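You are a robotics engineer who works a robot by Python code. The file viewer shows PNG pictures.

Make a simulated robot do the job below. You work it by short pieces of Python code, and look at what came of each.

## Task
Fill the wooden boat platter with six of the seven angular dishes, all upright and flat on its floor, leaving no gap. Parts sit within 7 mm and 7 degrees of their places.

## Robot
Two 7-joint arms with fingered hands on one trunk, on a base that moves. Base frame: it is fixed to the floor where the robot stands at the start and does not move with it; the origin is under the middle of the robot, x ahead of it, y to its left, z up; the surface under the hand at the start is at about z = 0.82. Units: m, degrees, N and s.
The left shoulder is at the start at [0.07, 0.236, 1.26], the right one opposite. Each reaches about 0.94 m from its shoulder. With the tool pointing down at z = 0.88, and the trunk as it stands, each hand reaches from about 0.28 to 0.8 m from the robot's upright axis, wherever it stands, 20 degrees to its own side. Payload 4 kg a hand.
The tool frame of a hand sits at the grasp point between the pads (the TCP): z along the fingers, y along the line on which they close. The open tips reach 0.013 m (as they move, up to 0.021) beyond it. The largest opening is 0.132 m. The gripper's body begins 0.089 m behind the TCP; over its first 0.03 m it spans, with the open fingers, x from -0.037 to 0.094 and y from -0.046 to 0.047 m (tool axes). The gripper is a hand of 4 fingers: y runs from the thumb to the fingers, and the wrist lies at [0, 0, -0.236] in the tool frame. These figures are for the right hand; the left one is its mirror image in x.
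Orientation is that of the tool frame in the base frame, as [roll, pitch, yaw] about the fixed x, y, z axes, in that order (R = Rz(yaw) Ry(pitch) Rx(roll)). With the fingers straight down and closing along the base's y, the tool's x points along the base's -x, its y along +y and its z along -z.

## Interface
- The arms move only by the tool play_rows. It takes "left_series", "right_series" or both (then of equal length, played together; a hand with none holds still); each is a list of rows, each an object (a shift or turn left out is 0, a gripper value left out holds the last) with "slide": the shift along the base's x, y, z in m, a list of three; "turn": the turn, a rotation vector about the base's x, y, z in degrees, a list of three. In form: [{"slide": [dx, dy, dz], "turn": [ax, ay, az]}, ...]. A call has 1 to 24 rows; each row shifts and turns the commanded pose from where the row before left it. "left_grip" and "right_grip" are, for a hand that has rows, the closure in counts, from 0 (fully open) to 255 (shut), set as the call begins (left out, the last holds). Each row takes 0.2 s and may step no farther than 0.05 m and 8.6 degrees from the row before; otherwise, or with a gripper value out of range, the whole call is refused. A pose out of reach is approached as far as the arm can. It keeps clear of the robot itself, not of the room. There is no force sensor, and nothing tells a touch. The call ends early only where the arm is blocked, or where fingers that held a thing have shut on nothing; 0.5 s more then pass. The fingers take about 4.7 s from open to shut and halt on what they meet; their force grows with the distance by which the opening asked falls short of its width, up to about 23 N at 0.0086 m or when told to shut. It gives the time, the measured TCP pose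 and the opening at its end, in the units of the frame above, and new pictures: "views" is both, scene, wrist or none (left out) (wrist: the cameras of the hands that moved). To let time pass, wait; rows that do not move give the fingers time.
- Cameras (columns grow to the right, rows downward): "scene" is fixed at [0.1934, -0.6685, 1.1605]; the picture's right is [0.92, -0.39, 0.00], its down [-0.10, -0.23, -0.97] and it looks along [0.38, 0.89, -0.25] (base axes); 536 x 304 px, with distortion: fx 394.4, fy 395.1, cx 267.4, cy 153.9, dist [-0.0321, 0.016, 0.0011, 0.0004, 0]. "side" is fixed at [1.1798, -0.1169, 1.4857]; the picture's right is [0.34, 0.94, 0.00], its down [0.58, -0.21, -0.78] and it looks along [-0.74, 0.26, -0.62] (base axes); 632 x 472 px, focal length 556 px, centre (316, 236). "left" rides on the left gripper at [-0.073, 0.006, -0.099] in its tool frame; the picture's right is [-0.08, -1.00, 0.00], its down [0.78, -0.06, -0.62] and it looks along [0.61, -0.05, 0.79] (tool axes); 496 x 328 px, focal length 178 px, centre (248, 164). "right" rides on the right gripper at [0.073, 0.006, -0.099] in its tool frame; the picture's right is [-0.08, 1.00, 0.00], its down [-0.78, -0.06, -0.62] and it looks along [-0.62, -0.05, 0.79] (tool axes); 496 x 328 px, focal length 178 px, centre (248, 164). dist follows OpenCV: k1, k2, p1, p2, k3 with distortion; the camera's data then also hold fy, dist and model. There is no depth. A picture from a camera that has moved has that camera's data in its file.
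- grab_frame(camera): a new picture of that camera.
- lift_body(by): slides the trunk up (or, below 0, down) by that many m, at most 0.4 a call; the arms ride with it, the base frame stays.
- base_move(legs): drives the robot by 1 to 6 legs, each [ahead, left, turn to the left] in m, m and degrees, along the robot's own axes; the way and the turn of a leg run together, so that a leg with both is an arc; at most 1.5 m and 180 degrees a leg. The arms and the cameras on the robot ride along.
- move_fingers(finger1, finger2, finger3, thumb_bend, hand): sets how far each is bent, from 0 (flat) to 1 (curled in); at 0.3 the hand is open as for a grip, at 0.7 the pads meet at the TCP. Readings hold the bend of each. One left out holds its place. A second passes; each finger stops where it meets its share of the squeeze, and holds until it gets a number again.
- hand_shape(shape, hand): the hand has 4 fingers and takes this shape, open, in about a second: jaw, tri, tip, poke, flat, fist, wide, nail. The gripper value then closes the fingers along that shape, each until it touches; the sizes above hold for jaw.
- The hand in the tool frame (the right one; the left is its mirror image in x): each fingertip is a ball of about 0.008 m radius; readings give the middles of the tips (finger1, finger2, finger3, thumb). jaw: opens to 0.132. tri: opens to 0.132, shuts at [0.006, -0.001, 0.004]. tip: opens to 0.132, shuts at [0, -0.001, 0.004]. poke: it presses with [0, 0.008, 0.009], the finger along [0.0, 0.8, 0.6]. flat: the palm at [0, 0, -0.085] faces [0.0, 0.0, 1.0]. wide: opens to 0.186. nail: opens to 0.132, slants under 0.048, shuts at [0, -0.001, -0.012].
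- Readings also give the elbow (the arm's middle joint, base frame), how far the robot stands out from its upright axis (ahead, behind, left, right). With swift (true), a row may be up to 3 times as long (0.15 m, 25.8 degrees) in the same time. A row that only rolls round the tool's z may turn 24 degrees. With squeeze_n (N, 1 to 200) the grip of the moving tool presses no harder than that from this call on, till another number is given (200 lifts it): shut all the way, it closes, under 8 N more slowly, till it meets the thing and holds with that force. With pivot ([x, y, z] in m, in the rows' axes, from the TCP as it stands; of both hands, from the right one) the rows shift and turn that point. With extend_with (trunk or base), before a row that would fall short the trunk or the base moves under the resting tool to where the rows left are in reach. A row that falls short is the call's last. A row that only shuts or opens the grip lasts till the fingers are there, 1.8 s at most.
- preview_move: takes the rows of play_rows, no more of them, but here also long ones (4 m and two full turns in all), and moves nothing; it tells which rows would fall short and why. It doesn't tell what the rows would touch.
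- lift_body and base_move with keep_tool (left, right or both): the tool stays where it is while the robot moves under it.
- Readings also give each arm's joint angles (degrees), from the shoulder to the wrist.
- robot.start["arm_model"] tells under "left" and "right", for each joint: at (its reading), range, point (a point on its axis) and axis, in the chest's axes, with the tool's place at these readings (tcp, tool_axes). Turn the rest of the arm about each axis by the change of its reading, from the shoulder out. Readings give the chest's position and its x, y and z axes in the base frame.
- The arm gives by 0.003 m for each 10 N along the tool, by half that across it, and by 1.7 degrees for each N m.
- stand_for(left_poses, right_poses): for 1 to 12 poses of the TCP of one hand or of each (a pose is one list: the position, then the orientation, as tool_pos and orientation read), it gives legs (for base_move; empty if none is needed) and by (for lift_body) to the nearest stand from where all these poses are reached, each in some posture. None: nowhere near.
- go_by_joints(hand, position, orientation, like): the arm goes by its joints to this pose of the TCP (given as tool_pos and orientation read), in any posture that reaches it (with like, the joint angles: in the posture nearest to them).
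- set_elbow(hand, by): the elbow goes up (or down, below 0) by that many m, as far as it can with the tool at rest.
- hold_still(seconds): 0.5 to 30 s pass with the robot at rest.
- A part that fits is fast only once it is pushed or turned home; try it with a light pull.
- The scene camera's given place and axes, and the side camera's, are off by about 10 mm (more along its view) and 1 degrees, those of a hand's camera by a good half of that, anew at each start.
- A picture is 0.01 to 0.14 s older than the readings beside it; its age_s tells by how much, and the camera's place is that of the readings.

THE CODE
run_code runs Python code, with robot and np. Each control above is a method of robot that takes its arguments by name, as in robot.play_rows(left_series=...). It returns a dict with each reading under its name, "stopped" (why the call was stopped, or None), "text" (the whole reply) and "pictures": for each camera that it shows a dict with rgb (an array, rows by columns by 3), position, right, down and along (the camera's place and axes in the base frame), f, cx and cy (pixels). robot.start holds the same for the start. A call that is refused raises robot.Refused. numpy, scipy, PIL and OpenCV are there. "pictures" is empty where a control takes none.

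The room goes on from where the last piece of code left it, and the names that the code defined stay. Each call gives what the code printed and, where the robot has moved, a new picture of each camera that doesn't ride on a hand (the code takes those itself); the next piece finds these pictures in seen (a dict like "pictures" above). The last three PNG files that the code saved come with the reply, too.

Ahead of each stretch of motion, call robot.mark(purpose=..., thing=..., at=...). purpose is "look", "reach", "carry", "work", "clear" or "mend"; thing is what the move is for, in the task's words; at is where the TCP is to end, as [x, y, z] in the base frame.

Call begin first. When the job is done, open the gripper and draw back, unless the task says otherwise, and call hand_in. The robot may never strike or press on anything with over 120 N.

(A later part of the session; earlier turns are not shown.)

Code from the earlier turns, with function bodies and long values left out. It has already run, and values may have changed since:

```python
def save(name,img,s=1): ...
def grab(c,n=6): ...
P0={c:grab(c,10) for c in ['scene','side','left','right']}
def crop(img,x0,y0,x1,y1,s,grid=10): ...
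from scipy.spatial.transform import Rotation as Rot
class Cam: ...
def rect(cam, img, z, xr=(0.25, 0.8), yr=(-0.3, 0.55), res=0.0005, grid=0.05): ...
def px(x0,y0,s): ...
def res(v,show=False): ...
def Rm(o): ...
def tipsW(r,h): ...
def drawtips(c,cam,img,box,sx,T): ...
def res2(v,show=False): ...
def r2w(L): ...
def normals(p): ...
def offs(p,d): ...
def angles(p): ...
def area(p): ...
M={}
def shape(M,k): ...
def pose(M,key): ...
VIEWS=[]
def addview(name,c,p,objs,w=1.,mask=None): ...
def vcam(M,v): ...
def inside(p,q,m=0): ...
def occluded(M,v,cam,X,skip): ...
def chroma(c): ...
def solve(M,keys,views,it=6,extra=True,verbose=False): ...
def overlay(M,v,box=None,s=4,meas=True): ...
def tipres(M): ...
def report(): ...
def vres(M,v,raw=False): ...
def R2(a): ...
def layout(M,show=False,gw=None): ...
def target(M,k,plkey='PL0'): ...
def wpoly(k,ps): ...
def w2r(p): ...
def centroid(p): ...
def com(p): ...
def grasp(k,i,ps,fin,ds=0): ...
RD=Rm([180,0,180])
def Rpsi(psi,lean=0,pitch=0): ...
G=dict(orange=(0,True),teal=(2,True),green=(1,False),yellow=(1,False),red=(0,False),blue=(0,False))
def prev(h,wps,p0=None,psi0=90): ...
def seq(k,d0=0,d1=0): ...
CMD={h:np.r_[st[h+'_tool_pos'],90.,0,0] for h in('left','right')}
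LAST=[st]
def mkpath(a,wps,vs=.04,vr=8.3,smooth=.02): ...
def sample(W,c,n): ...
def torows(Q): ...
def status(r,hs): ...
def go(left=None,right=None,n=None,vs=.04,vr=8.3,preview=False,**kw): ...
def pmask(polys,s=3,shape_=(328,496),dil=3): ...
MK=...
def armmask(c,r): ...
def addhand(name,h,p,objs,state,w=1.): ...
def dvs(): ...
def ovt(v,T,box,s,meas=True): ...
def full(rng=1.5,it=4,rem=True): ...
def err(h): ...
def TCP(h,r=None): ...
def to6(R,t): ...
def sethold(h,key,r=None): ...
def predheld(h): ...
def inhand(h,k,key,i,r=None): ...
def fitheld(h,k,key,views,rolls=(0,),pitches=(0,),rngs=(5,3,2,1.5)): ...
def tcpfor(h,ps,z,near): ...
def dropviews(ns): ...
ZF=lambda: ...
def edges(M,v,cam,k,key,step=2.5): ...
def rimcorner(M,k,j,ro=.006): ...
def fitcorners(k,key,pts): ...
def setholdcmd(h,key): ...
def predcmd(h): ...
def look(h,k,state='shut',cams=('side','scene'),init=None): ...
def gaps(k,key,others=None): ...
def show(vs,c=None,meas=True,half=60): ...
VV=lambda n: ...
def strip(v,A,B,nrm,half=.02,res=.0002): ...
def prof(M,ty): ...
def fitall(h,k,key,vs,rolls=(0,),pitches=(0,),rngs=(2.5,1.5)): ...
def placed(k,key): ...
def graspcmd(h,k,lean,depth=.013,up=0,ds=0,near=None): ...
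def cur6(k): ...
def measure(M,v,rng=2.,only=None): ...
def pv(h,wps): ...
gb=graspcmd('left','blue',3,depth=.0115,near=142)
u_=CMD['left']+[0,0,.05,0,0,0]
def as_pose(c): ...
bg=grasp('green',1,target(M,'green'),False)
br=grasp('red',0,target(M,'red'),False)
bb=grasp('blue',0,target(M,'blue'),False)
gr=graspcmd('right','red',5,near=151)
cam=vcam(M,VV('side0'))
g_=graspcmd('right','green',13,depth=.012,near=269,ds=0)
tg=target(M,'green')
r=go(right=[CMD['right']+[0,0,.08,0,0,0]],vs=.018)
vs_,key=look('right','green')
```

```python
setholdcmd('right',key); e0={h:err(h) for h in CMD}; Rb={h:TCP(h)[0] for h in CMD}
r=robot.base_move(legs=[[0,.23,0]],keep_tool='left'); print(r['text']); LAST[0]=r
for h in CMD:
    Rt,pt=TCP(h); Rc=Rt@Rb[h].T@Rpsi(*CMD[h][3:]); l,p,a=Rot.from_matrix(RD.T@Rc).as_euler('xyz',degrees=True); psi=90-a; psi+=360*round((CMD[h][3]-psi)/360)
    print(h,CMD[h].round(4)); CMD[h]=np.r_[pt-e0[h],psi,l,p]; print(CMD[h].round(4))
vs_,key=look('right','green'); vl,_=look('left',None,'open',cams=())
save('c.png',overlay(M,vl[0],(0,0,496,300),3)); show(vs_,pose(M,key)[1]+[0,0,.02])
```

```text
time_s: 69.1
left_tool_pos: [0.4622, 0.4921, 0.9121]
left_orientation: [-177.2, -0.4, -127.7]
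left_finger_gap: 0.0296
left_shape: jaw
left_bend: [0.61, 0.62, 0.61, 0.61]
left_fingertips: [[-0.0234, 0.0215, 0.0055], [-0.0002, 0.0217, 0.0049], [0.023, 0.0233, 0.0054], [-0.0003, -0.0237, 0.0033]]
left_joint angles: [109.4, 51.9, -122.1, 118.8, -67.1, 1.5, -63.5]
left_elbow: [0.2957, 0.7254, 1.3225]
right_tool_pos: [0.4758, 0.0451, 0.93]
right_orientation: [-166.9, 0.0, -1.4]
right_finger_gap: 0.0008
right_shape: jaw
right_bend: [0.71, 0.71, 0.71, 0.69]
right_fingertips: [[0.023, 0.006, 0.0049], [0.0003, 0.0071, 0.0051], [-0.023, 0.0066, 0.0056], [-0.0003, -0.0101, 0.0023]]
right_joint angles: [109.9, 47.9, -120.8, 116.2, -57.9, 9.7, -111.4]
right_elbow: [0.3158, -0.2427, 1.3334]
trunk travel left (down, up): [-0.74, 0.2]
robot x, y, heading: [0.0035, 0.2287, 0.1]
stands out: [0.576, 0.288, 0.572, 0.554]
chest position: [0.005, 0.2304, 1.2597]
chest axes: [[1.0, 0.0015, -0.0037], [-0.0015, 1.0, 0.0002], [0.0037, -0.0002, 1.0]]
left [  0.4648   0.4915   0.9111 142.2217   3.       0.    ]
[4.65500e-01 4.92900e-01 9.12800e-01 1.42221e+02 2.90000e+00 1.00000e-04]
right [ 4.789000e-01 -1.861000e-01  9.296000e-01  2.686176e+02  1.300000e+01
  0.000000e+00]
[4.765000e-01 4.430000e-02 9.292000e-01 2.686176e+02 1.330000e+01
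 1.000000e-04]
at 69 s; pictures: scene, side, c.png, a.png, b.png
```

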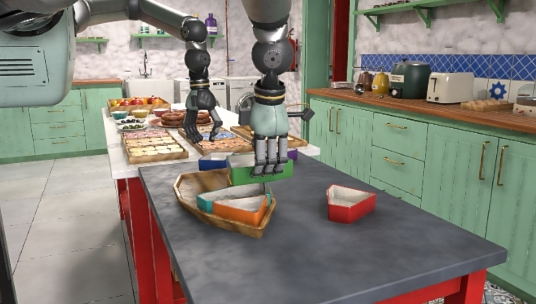

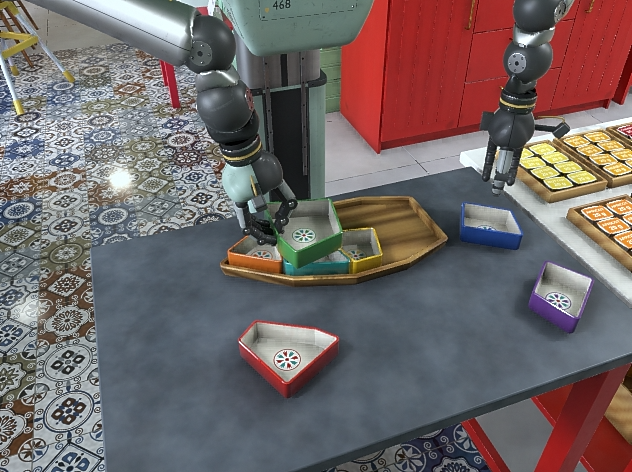

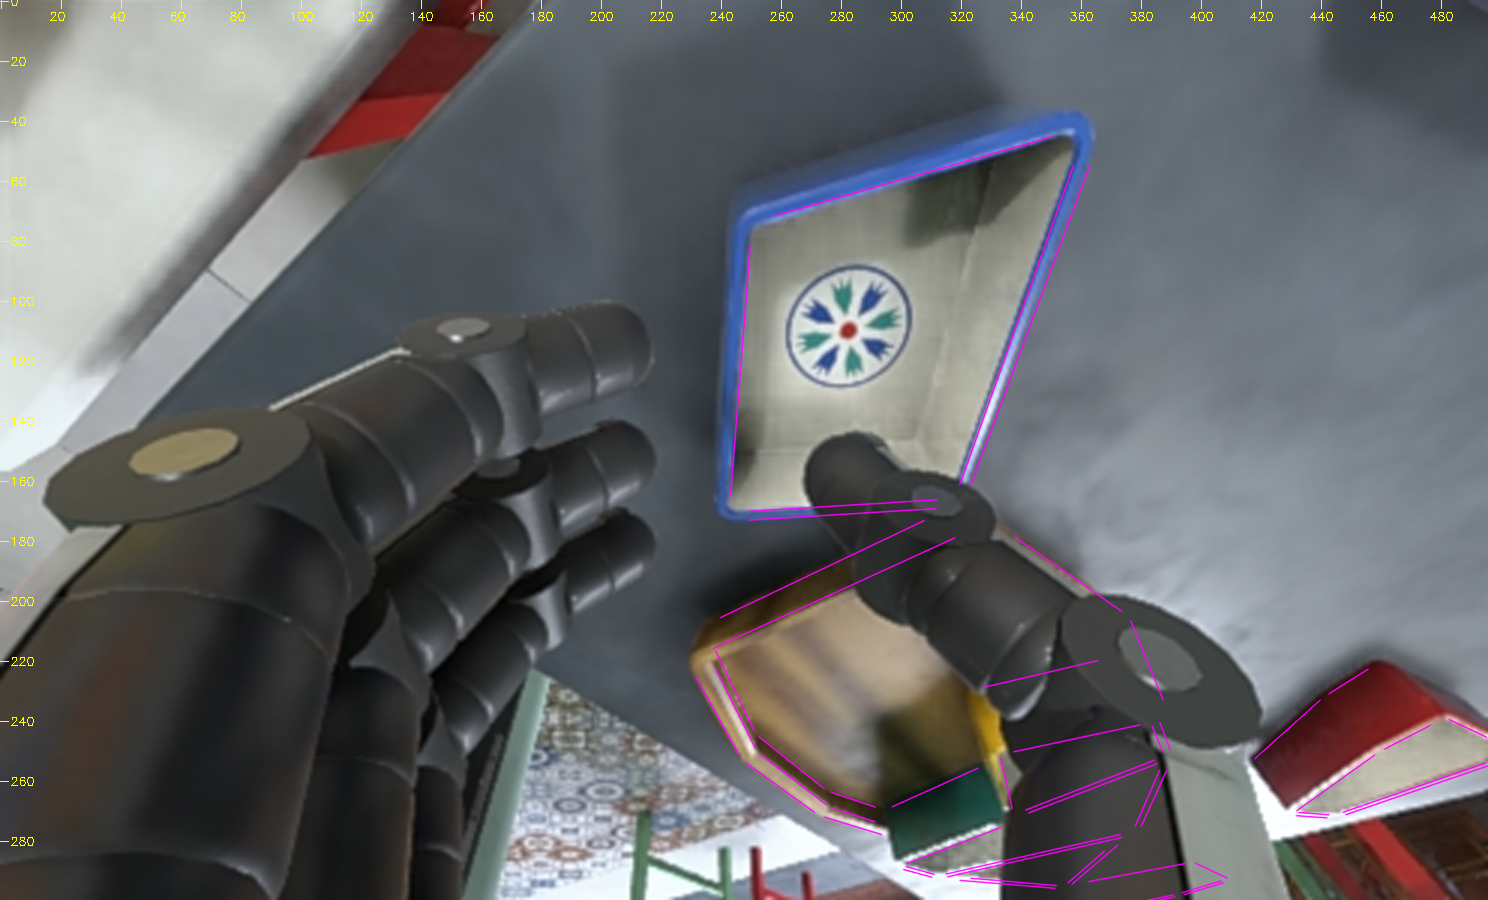

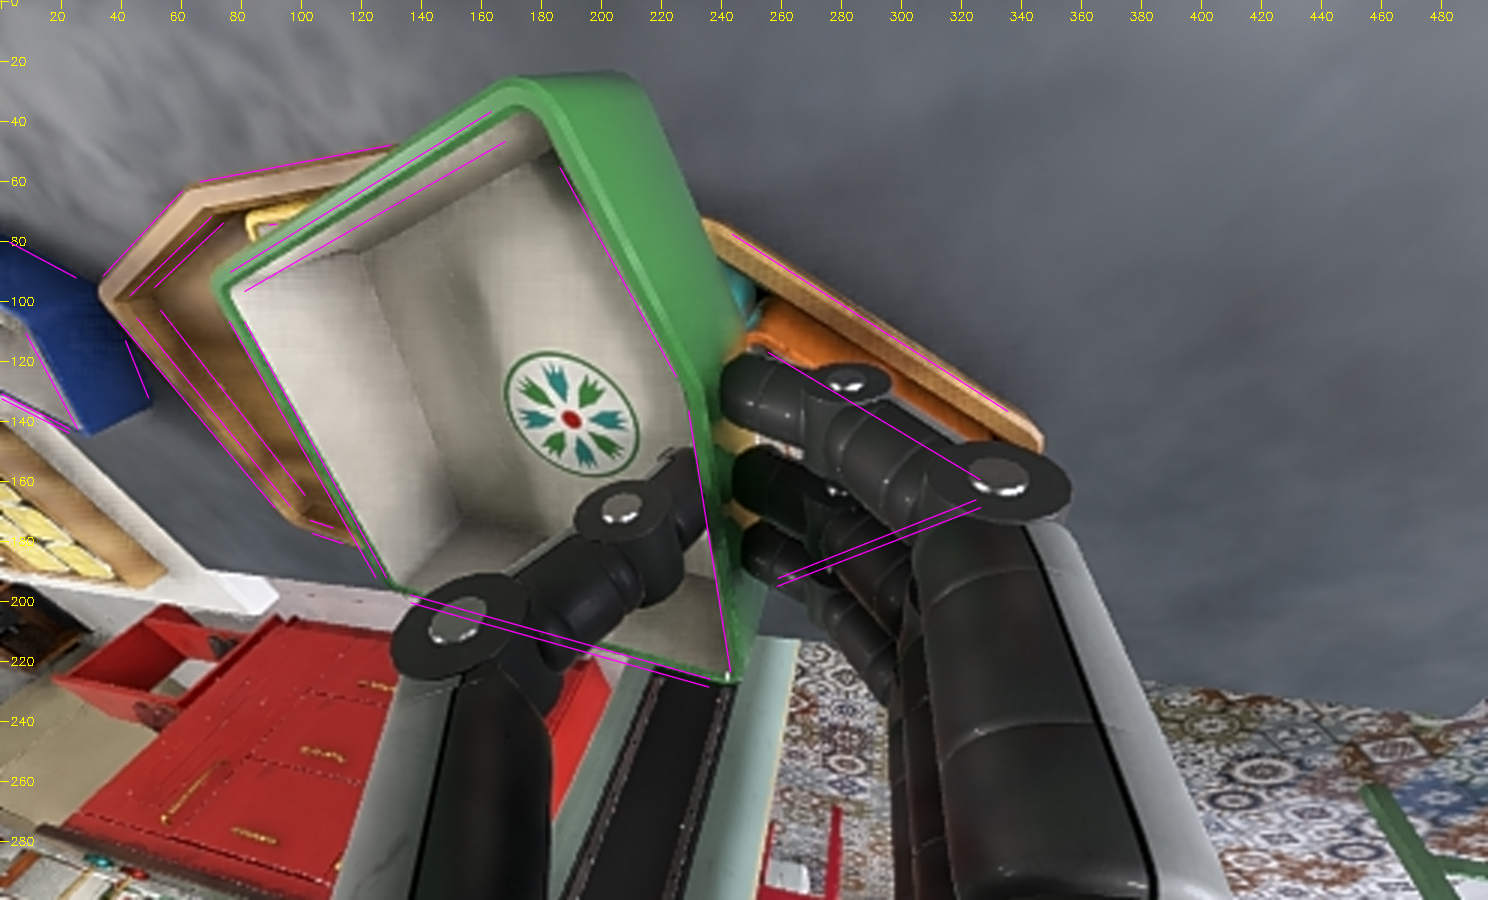

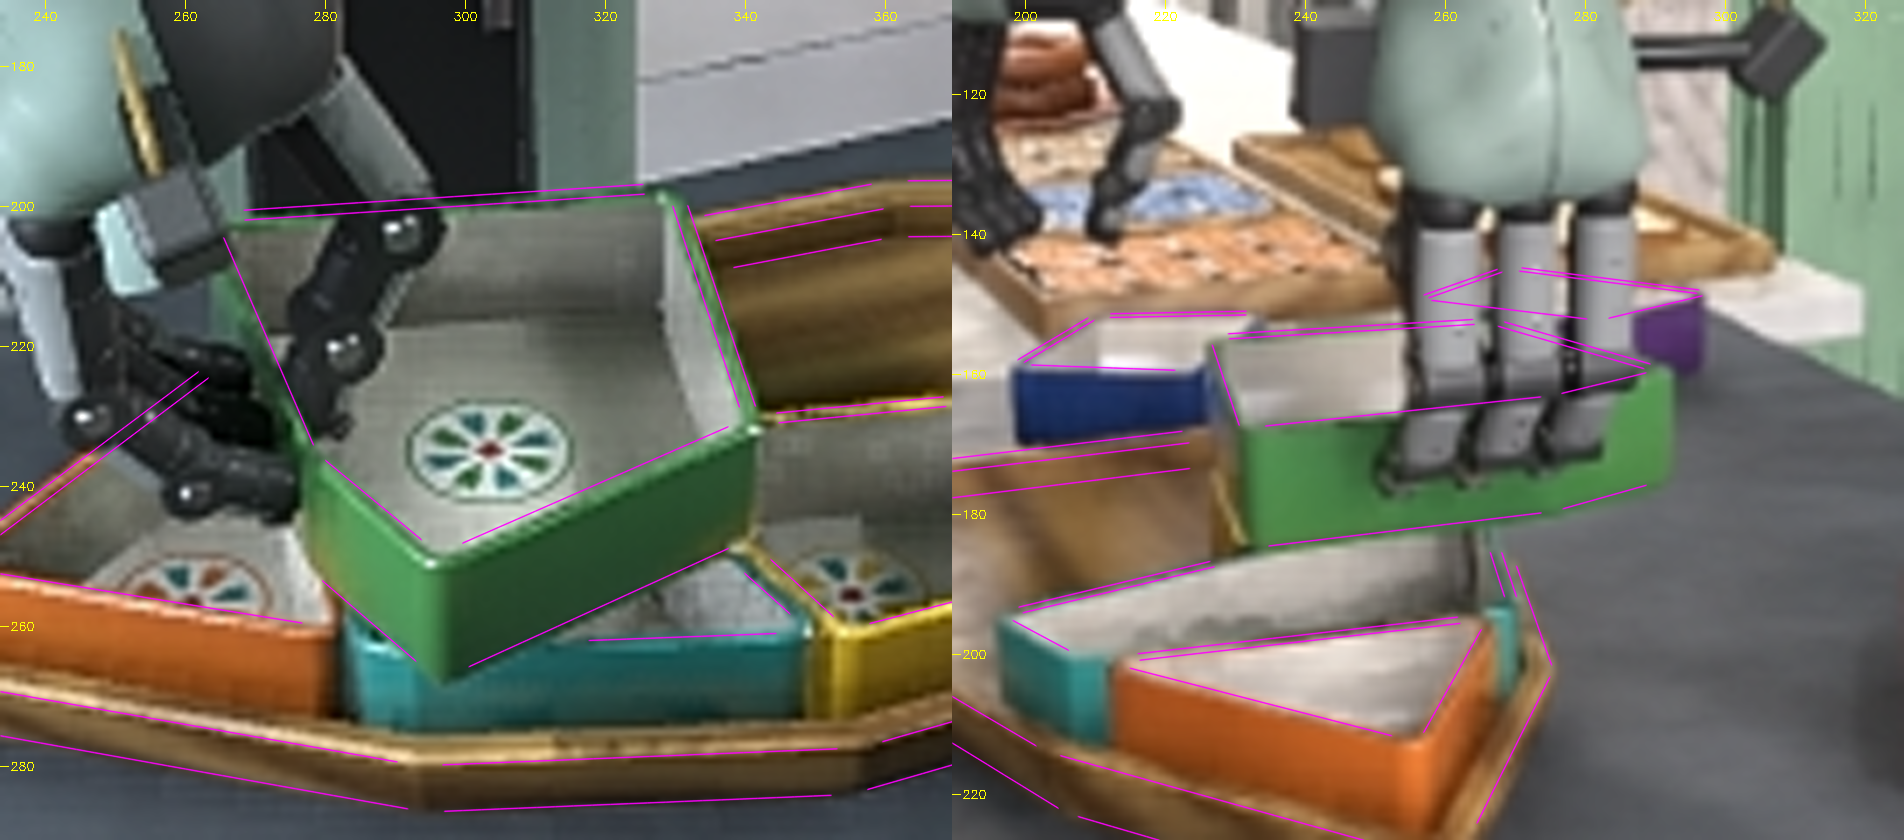

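```python
dropviews([vl[0]['name']])
fitall('right','green',key,vs_,rngs=(6,4,2.5,1.5))
setholdcmd('right',key); tg=target(M,'green')
w1=tcpfor('right',tg+[-.007,.010,0],ZF()+.028,178); print(w1)
c_=CMD['right'].copy(); b_=w1.copy(); b_[2]=.922; b_[1]-=.002; b_[3]+=2
if pv('right',[b_,w1,w1-[-.007,.01,.028,0,0,0]]):
    r=go(right=[b_,w1],vr=7.5,vs=.022); print(r['right_fingertips'])
    vs_,key=look('right','green'); fitall('right','green',key,vs_,rolls=(-2,0),pitches=(-2,0,2),rngs=(6,4,2.5,1.5))
    full(it=3); LAY=layout(M); inhand('right','green',key,1); gaps('green',key); gaps('yellow','yellowp'); print(ZF())
    show(vs_,pose(M,key)[1]+[0,0,.02])
```

```text
score 197.95983406112865
green in hand: roll -13.9 pitch -0.5 yaw 0.1; rim at tool y,z [-4.9 -8.3] s 68.9 | world tilt [-0.8 -0.4] bottom z [0.8981 0.8996 0.9004 0.9005 0.8991]
   green 1 wall 1 [ 81.4 183.2]
   green 2 wall 2 [134.2 184.1]
   green 3 teal 2 bottom [-110.3  -19.7] top [-109.7  -19.1]
   green 4 yellow 2 bottom [-92.4   7.3] top [-92.    7.7]
   green off target mm [106.5 -96.6] deg 90.53
[  0.32419735   0.21145441   0.88696832 178.08651556  14.11124646
  -0.4594747 ]
[0, 0, 1, 2] every row is in reach
right t 73.2 pos [0.3239, 0.2148, 0.8889] err mm [-0.3  3.3  1.9] deg [-0.04  0.61  0.22] gap 0.0008 q [106.9, -2.1, -117.8, 134.2, -67.1, -16.6, 43.9] stopped None
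[[0.023, 0.006, 0.0049], [-0.0003, 0.0054, 0.005], [-0.023, 0.0066, 0.0056], [-0.0003, -0.0101, 0.0023]]
score 178.58147054691327
green in hand: roll -14.8 pitch -0.2 yaw -0.1; rim at tool y,z [-4.8 -7.6] s 67.5 | world tilt [0.2 1.3] bottom z [0.8559 0.8586 0.8582 0.8576 0.8558]
   green 1 wall 1 [-8.3 -7.5]
   green 2 wall 2 [-4.2 -1.9]
   green 3 teal 2 bottom [15.1 16.3] top [14.7 15.9]
   green 4 yellow 2 bottom [12.  13.9] top [11.1 13. ]
   green off target mm [-8.8 11.8] deg 0.49
cost 2822.5094259057664
green in hand: roll -14.7 pitch -0.1 yaw -0.1; rim at tool y,z [-5.  -7.4] s 67.1 | world tilt [0.3 1.2] bottom z [0.8561 0.8586 0.8582 0.8576 0.8559]
   green 1 wall 1 [-8.4 -7.8]
   green 2 wall 2 [-4.  -2.6]
   green 3 teal 2 bottom [14.9 16.3] top [14.4 15.9]
   green 4 yellow 2 bottom [11.9 13.9] top [11.1 13. ]
   green off target mm [-8.7 11.7] deg 0.59
   yellow 0 wall 6 [1.4 0.6]
   yellow 3 teal 2 bottom [1.3 0.6] top [1.3 0.6]
   yellow off target mm [ 0.4 -1.8] deg -0.62
0.8299957281768813
at 73 s; pictures: scene, side, a.png, b.png
```

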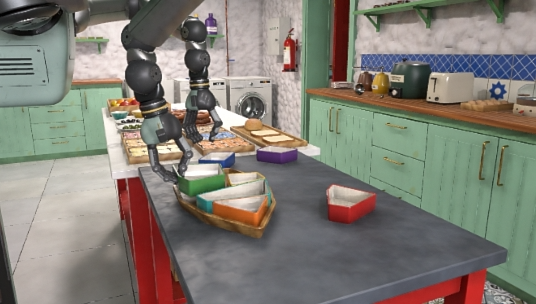

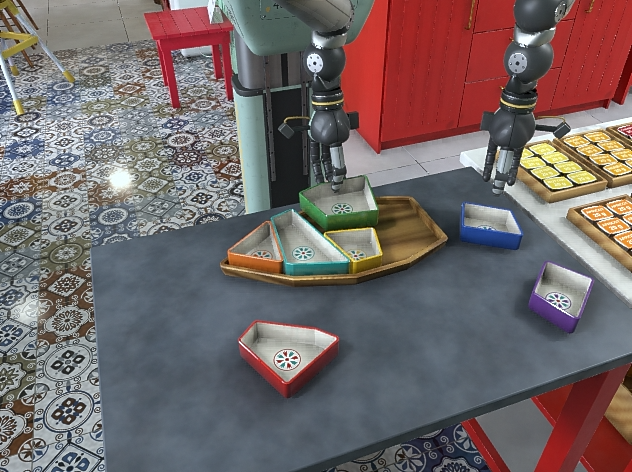

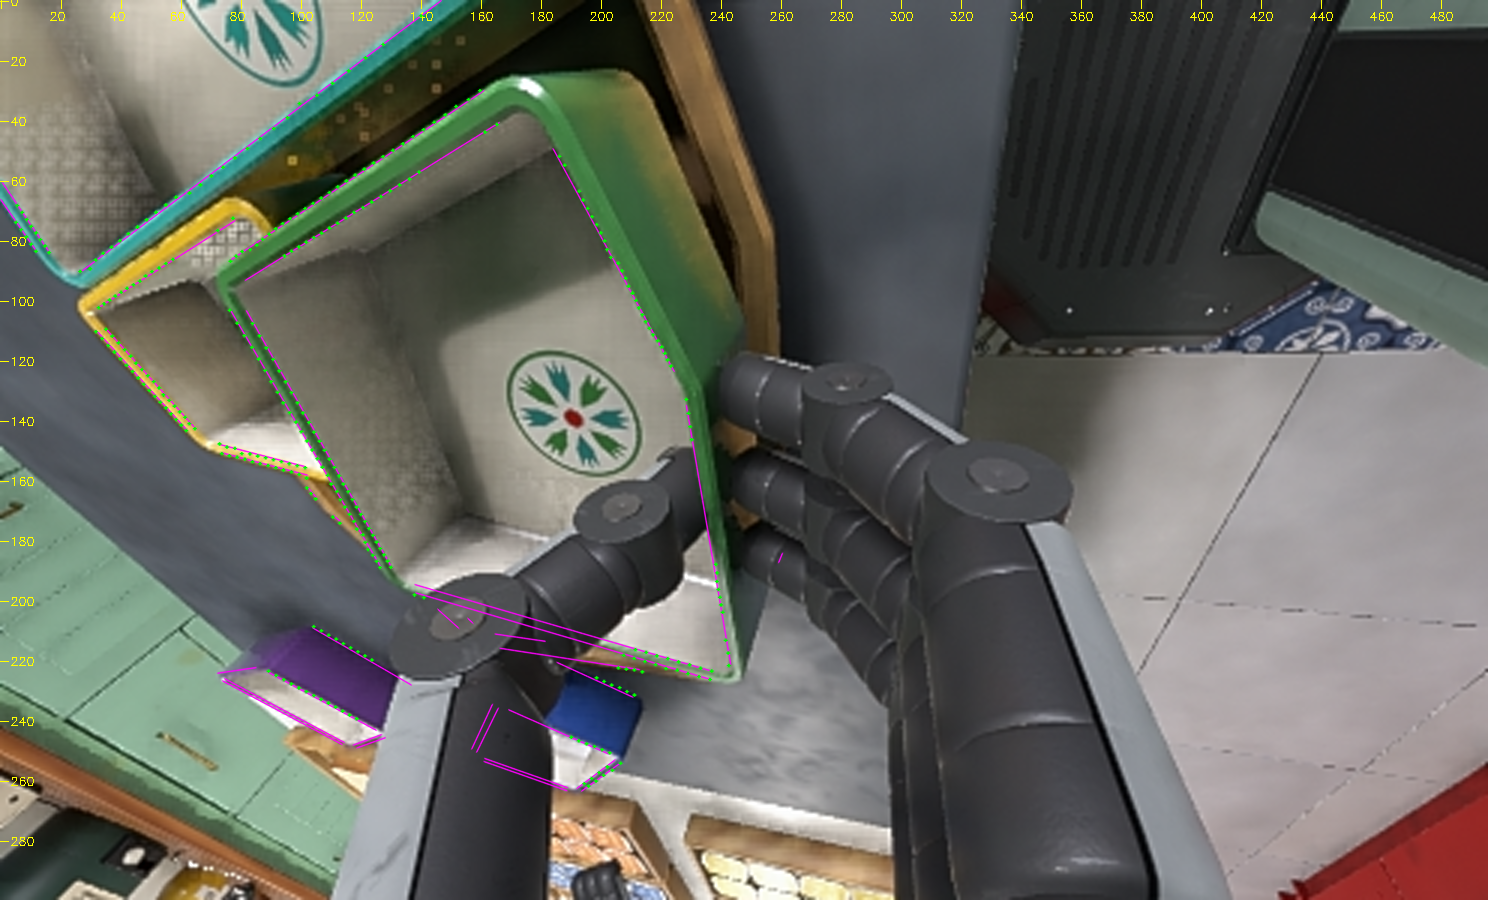

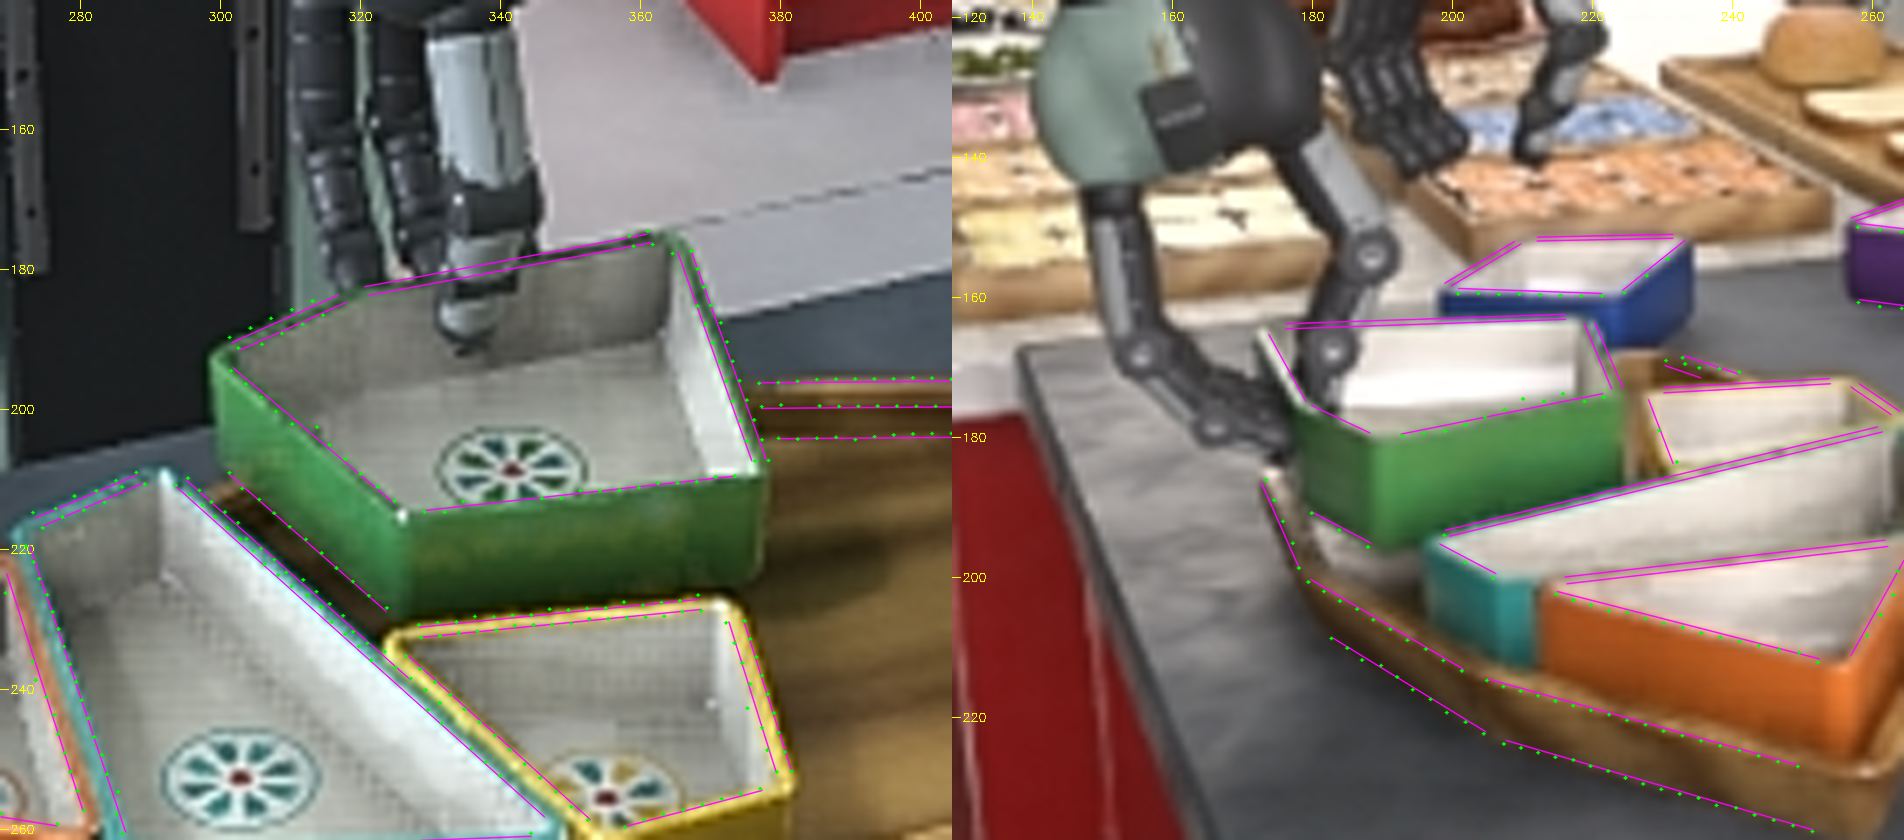

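```python
setholdcmd('right',key); tg=target(M,'green')
r=go(right=[tcpfor('right',tg+[0,.003,0],ZF()+.018,178)],vs=.006,vr=2.5)
vs_,key=look('right','green'); fitall('right','green',key,vs_,rngs=(4,2.5,1.5))
d=M['pose_'+key][:3]-tg
if abs(d[0])<.003 and abs(d[1]-.003)<.003:
    setholdcmd('right',key)
    r=go(right=[tcpfor('right',tg+[0,.003,0],ZF()+.013,178),tcpfor('right',tg+[0,.002,0],ZF()+.003,178),tcpfor('right',tg+[-.0002,-.0012,0],ZF()+.0018,178),tcpfor('right',tg+[-.0002,-.0012,0],ZF(),178)],vs=.005,vr=2.5)
    vs_,key=look('right','green'); fitall('right','green',key,vs_,rngs=(4,2.5,1.5))
show(vs_,pose(M,key)[1]+[0,0,.02])
```

```text
right t 74.5 pos [0.3312, 0.2067, 0.8782] err mm [-1.2  3.3  1.5] deg [ 0.02  0.49 -0.01] gap 0.0008 q [105.7, -2.0, -120.0, 133.6, -67.2, -19.5, 44.1] stopped None
score 185.94369794128053
green in hand: roll -14.4 pitch -0.2 yaw 0.1; rim at tool y,z [-6.3 -7.2] s 68.0 | world tilt [-0.1 -0.4] bottom z [0.8486 0.8477 0.8478 0.848  0.8486]
   green 1 wall 1 [2.6 1.5]
   green 2 wall 2 [2.4 3. ]
   green 3 teal 2 bottom [5.2 5.1] top [5.3 5.2]
   green 4 yellow 2 bottom [1.7 2.2] top [2.  2.5]
   green off target mm [0.7 3.4] deg -0.4
right t 75.9 pos [0.3329, 0.2004, 0.8611] err mm [1.2 2.  2.2] deg [-0.03  0.17 -0.  ] gap 0.0008 q [103.4, -1.7, -122.5, 132.4, -66.1, -22.2, 41.9] stopped None
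score 135.34627825518996
green in hand: roll -14.6 pitch -0.2 yaw -0.0; rim at tool y,z [-4.8 -6.8] s 69.3 | world tilt [ 0.  -0.1] bottom z [0.8301 0.8299 0.8299 0.8299 0.8301]
   green 1 wall 1 [2.3 2.1]
   green 2 wall 2 [1.4 2.5]
   green 3 teal 2 bottom [0.4 1.1] top [0.4 1.1]
   green 4 yellow 2 bottom [0.3 1.7] top [0.4 1.8]
   green off target mm [ 0.9 -1.1] deg 0.13
at 76 s; pictures: scene, side, a.png, b.png
```

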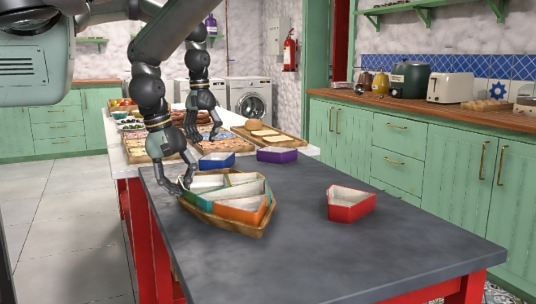

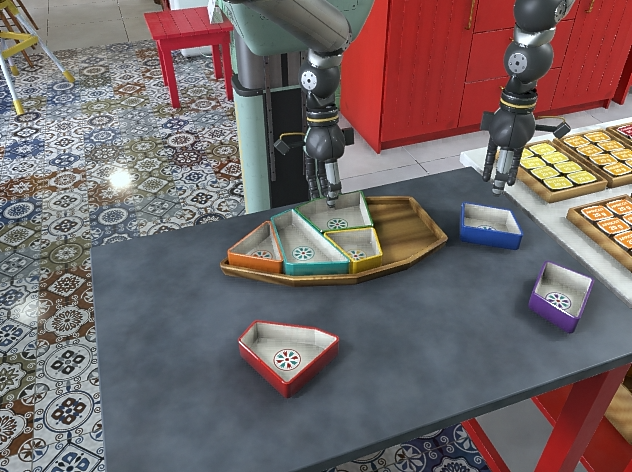

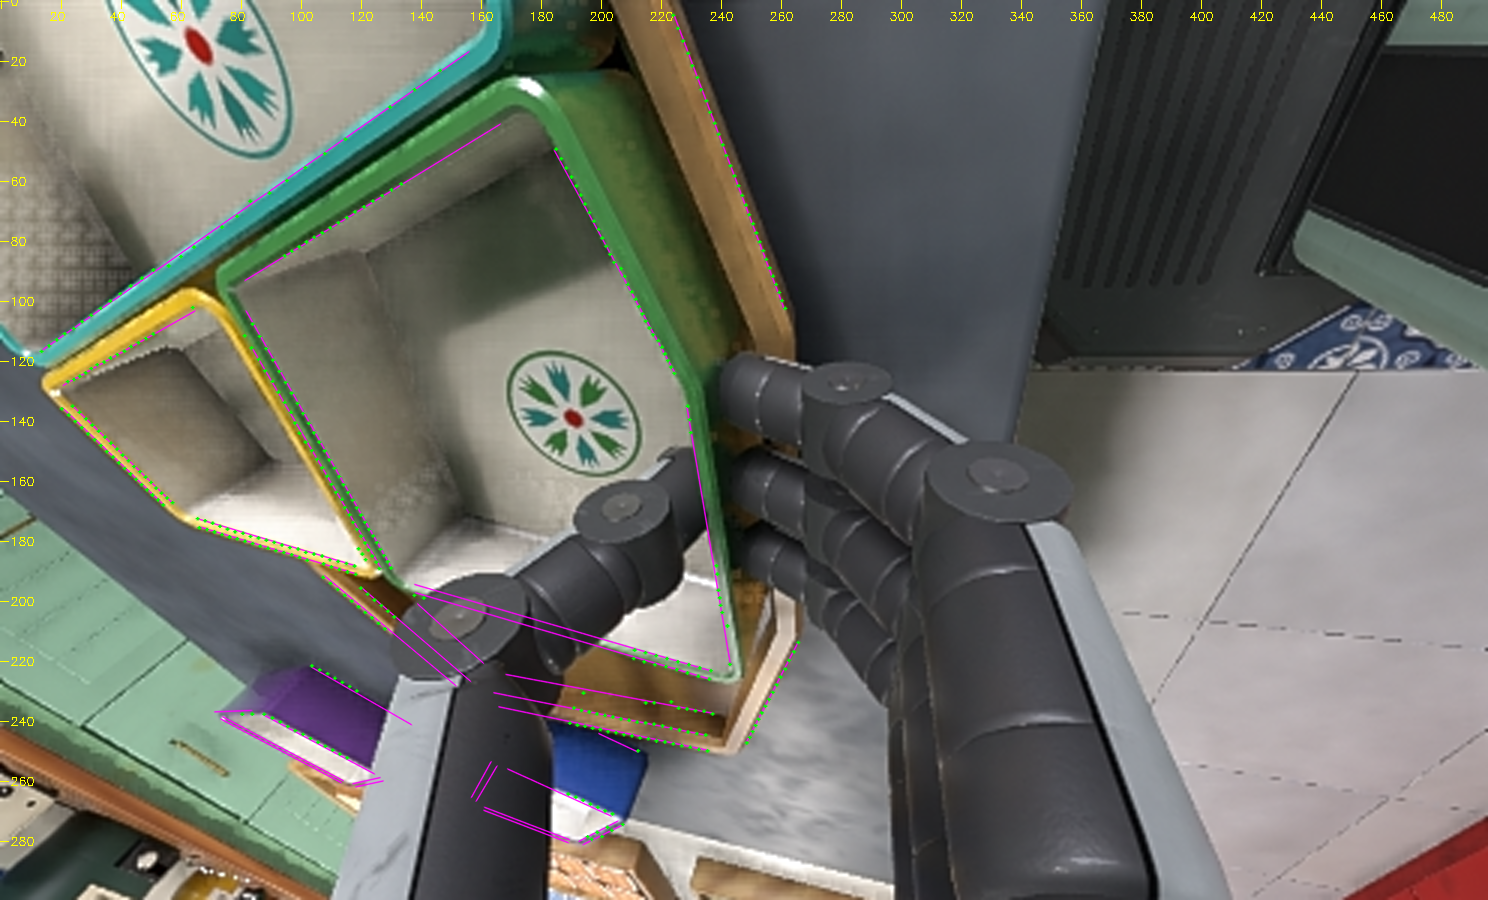

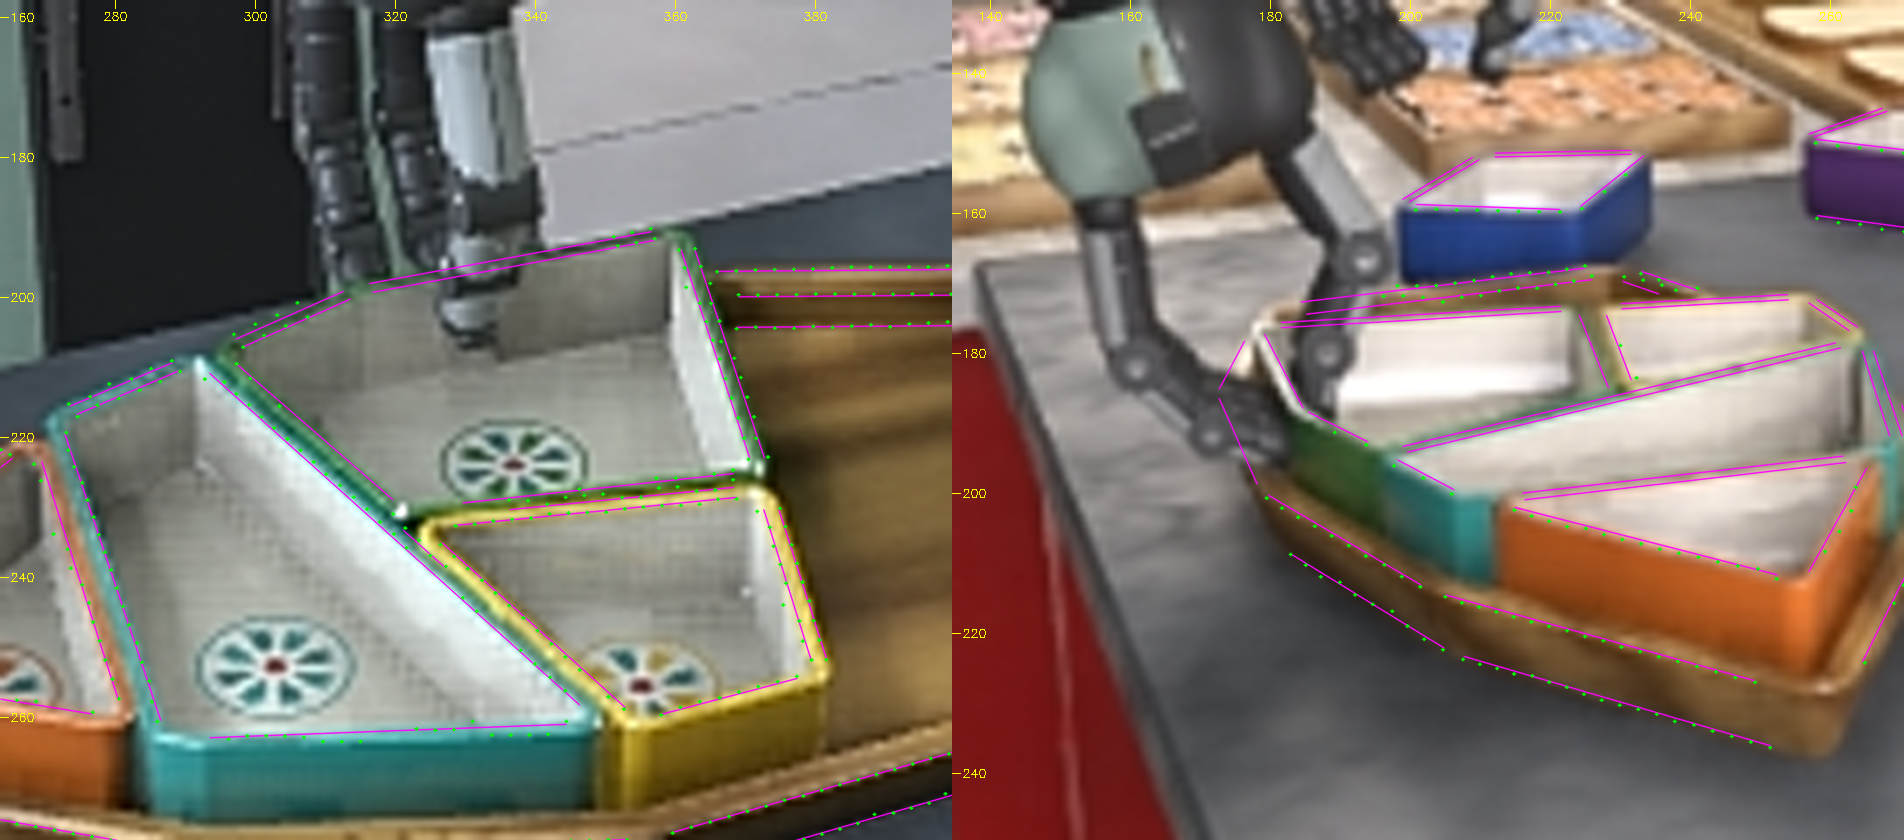

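```python
placed('green',key)
gr=graspcmd('right','red',5.5,depth=.012,near=151); gb=graspcmd('left','blue',3.5,depth=.012,near=142); gb[:3]-=np.array([-.003,0,0])
u_=CMD['right']+[-.001,0,.05,0,0,0]; br=grasp('red',0,target(M,'red'),False)
if pv('right',[u_,gr+[0,0,.06,0,0,0],gr]) and pv('left',[gb]):
    robot.mark(purpose='clear',thing='green dish',at=u_[:3].tolist())
    r=go(right=[CMD['right']],n=1,right_grip=222)
    r=go(right=[u_],vs=.02)
    robot.mark(purpose='reach',thing='blue dish (left hand) and red dish (right hand)',at=gb[:3].tolist())
    r=go(right=[(u_+gr)/2+[0,0,.05,0,0,0],gr+[.002,-.001,.06,0,0,0]],left=[gb+[0,0,.03,0,0,0],gb],vs=.038,right_grip=200)
    vs_,_=look('right',None,'open'); vl,_=look('left',None,'open',cams=()); vl[0]['mask']=MK['left','open']|MK['left','shut']
    for rng in(4,2.5):
        for v in vs_+vl: measure(M,v,rng if v['c'] in('left','right') else 2)
        solve(M,['pose_greenp','dv_'+vs_[0]['name'],'dv_'+vl[0]['name']],vs_+vl,3,False)
    full(it=3); LAY=layout(M); gaps('green','greenp'); inhand('left','blue','blue0',0)
    show(vs_,pose(M,'greenp')[1]+[0,0,.02]); save('c.png',overlay(M,vl[0],(0,0,496,300),3))
```

```text
[0, 1, 2] every row is in reach
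[0] every row is in reach
right t 77.3 pos [0.3323, 0.2002, 0.8611] err mm [0.6 1.8 2.2] deg [-0.03  0.27 -0.  ] gap 0.0189 q [103.4, -1.6, -122.4, 132.5, -66.1, -22.2, 41.9] stopped None
right t 78.5 pos [0.3303, 0.2013, 0.9121] err mm [-0.4  2.9  3.2] deg [-0.03  0.27 -0.  ] gap 0.0189 q [110.5, 0.6, -115.9, 137.2, -67.8, -14.3, 44.6] stopped None
left t 81.0 pos [0.4598, 0.4916, 0.8499] err mm [-4.9  0.6 -0.5] deg [-0.12  0.34  0.06] gap 0.0296 q [101.3, 50.4, -124.0, 115.3, -60.8, -5.2, -66.1] stopped None
right t 81.0 pos [0.6251, 0.0315, 0.9111] err mm [-0.7  1.   0.8] deg [0.26 0.66 0.06] gap 0.0295 q [105.7, 24.0, -125.0, 81.8, -63.4, 13.0, -2.8] stopped None
cost 3276.714932261342
   green 1 wall 1 [1.2 2. ]
   green 2 wall 2 [1.4 2.5]
   green 3 teal 2 bottom [0.  1.8] top [0.  1.8]
   green 4 yellow 2 bottom [0.4 3. ] top [0.4 3. ]
   green off target mm [ 0.6 -1. ] deg 0.65
blue in hand: roll -3.3 pitch 0.3 yaw -0.0; rim at tool y,z [-4.7 -8.6] s 39.0 | world tilt [] bottom z [0.82 0.82 0.82 0.82]
at 81 s; pictures: scene, side, a.png, b.png, c.png
```

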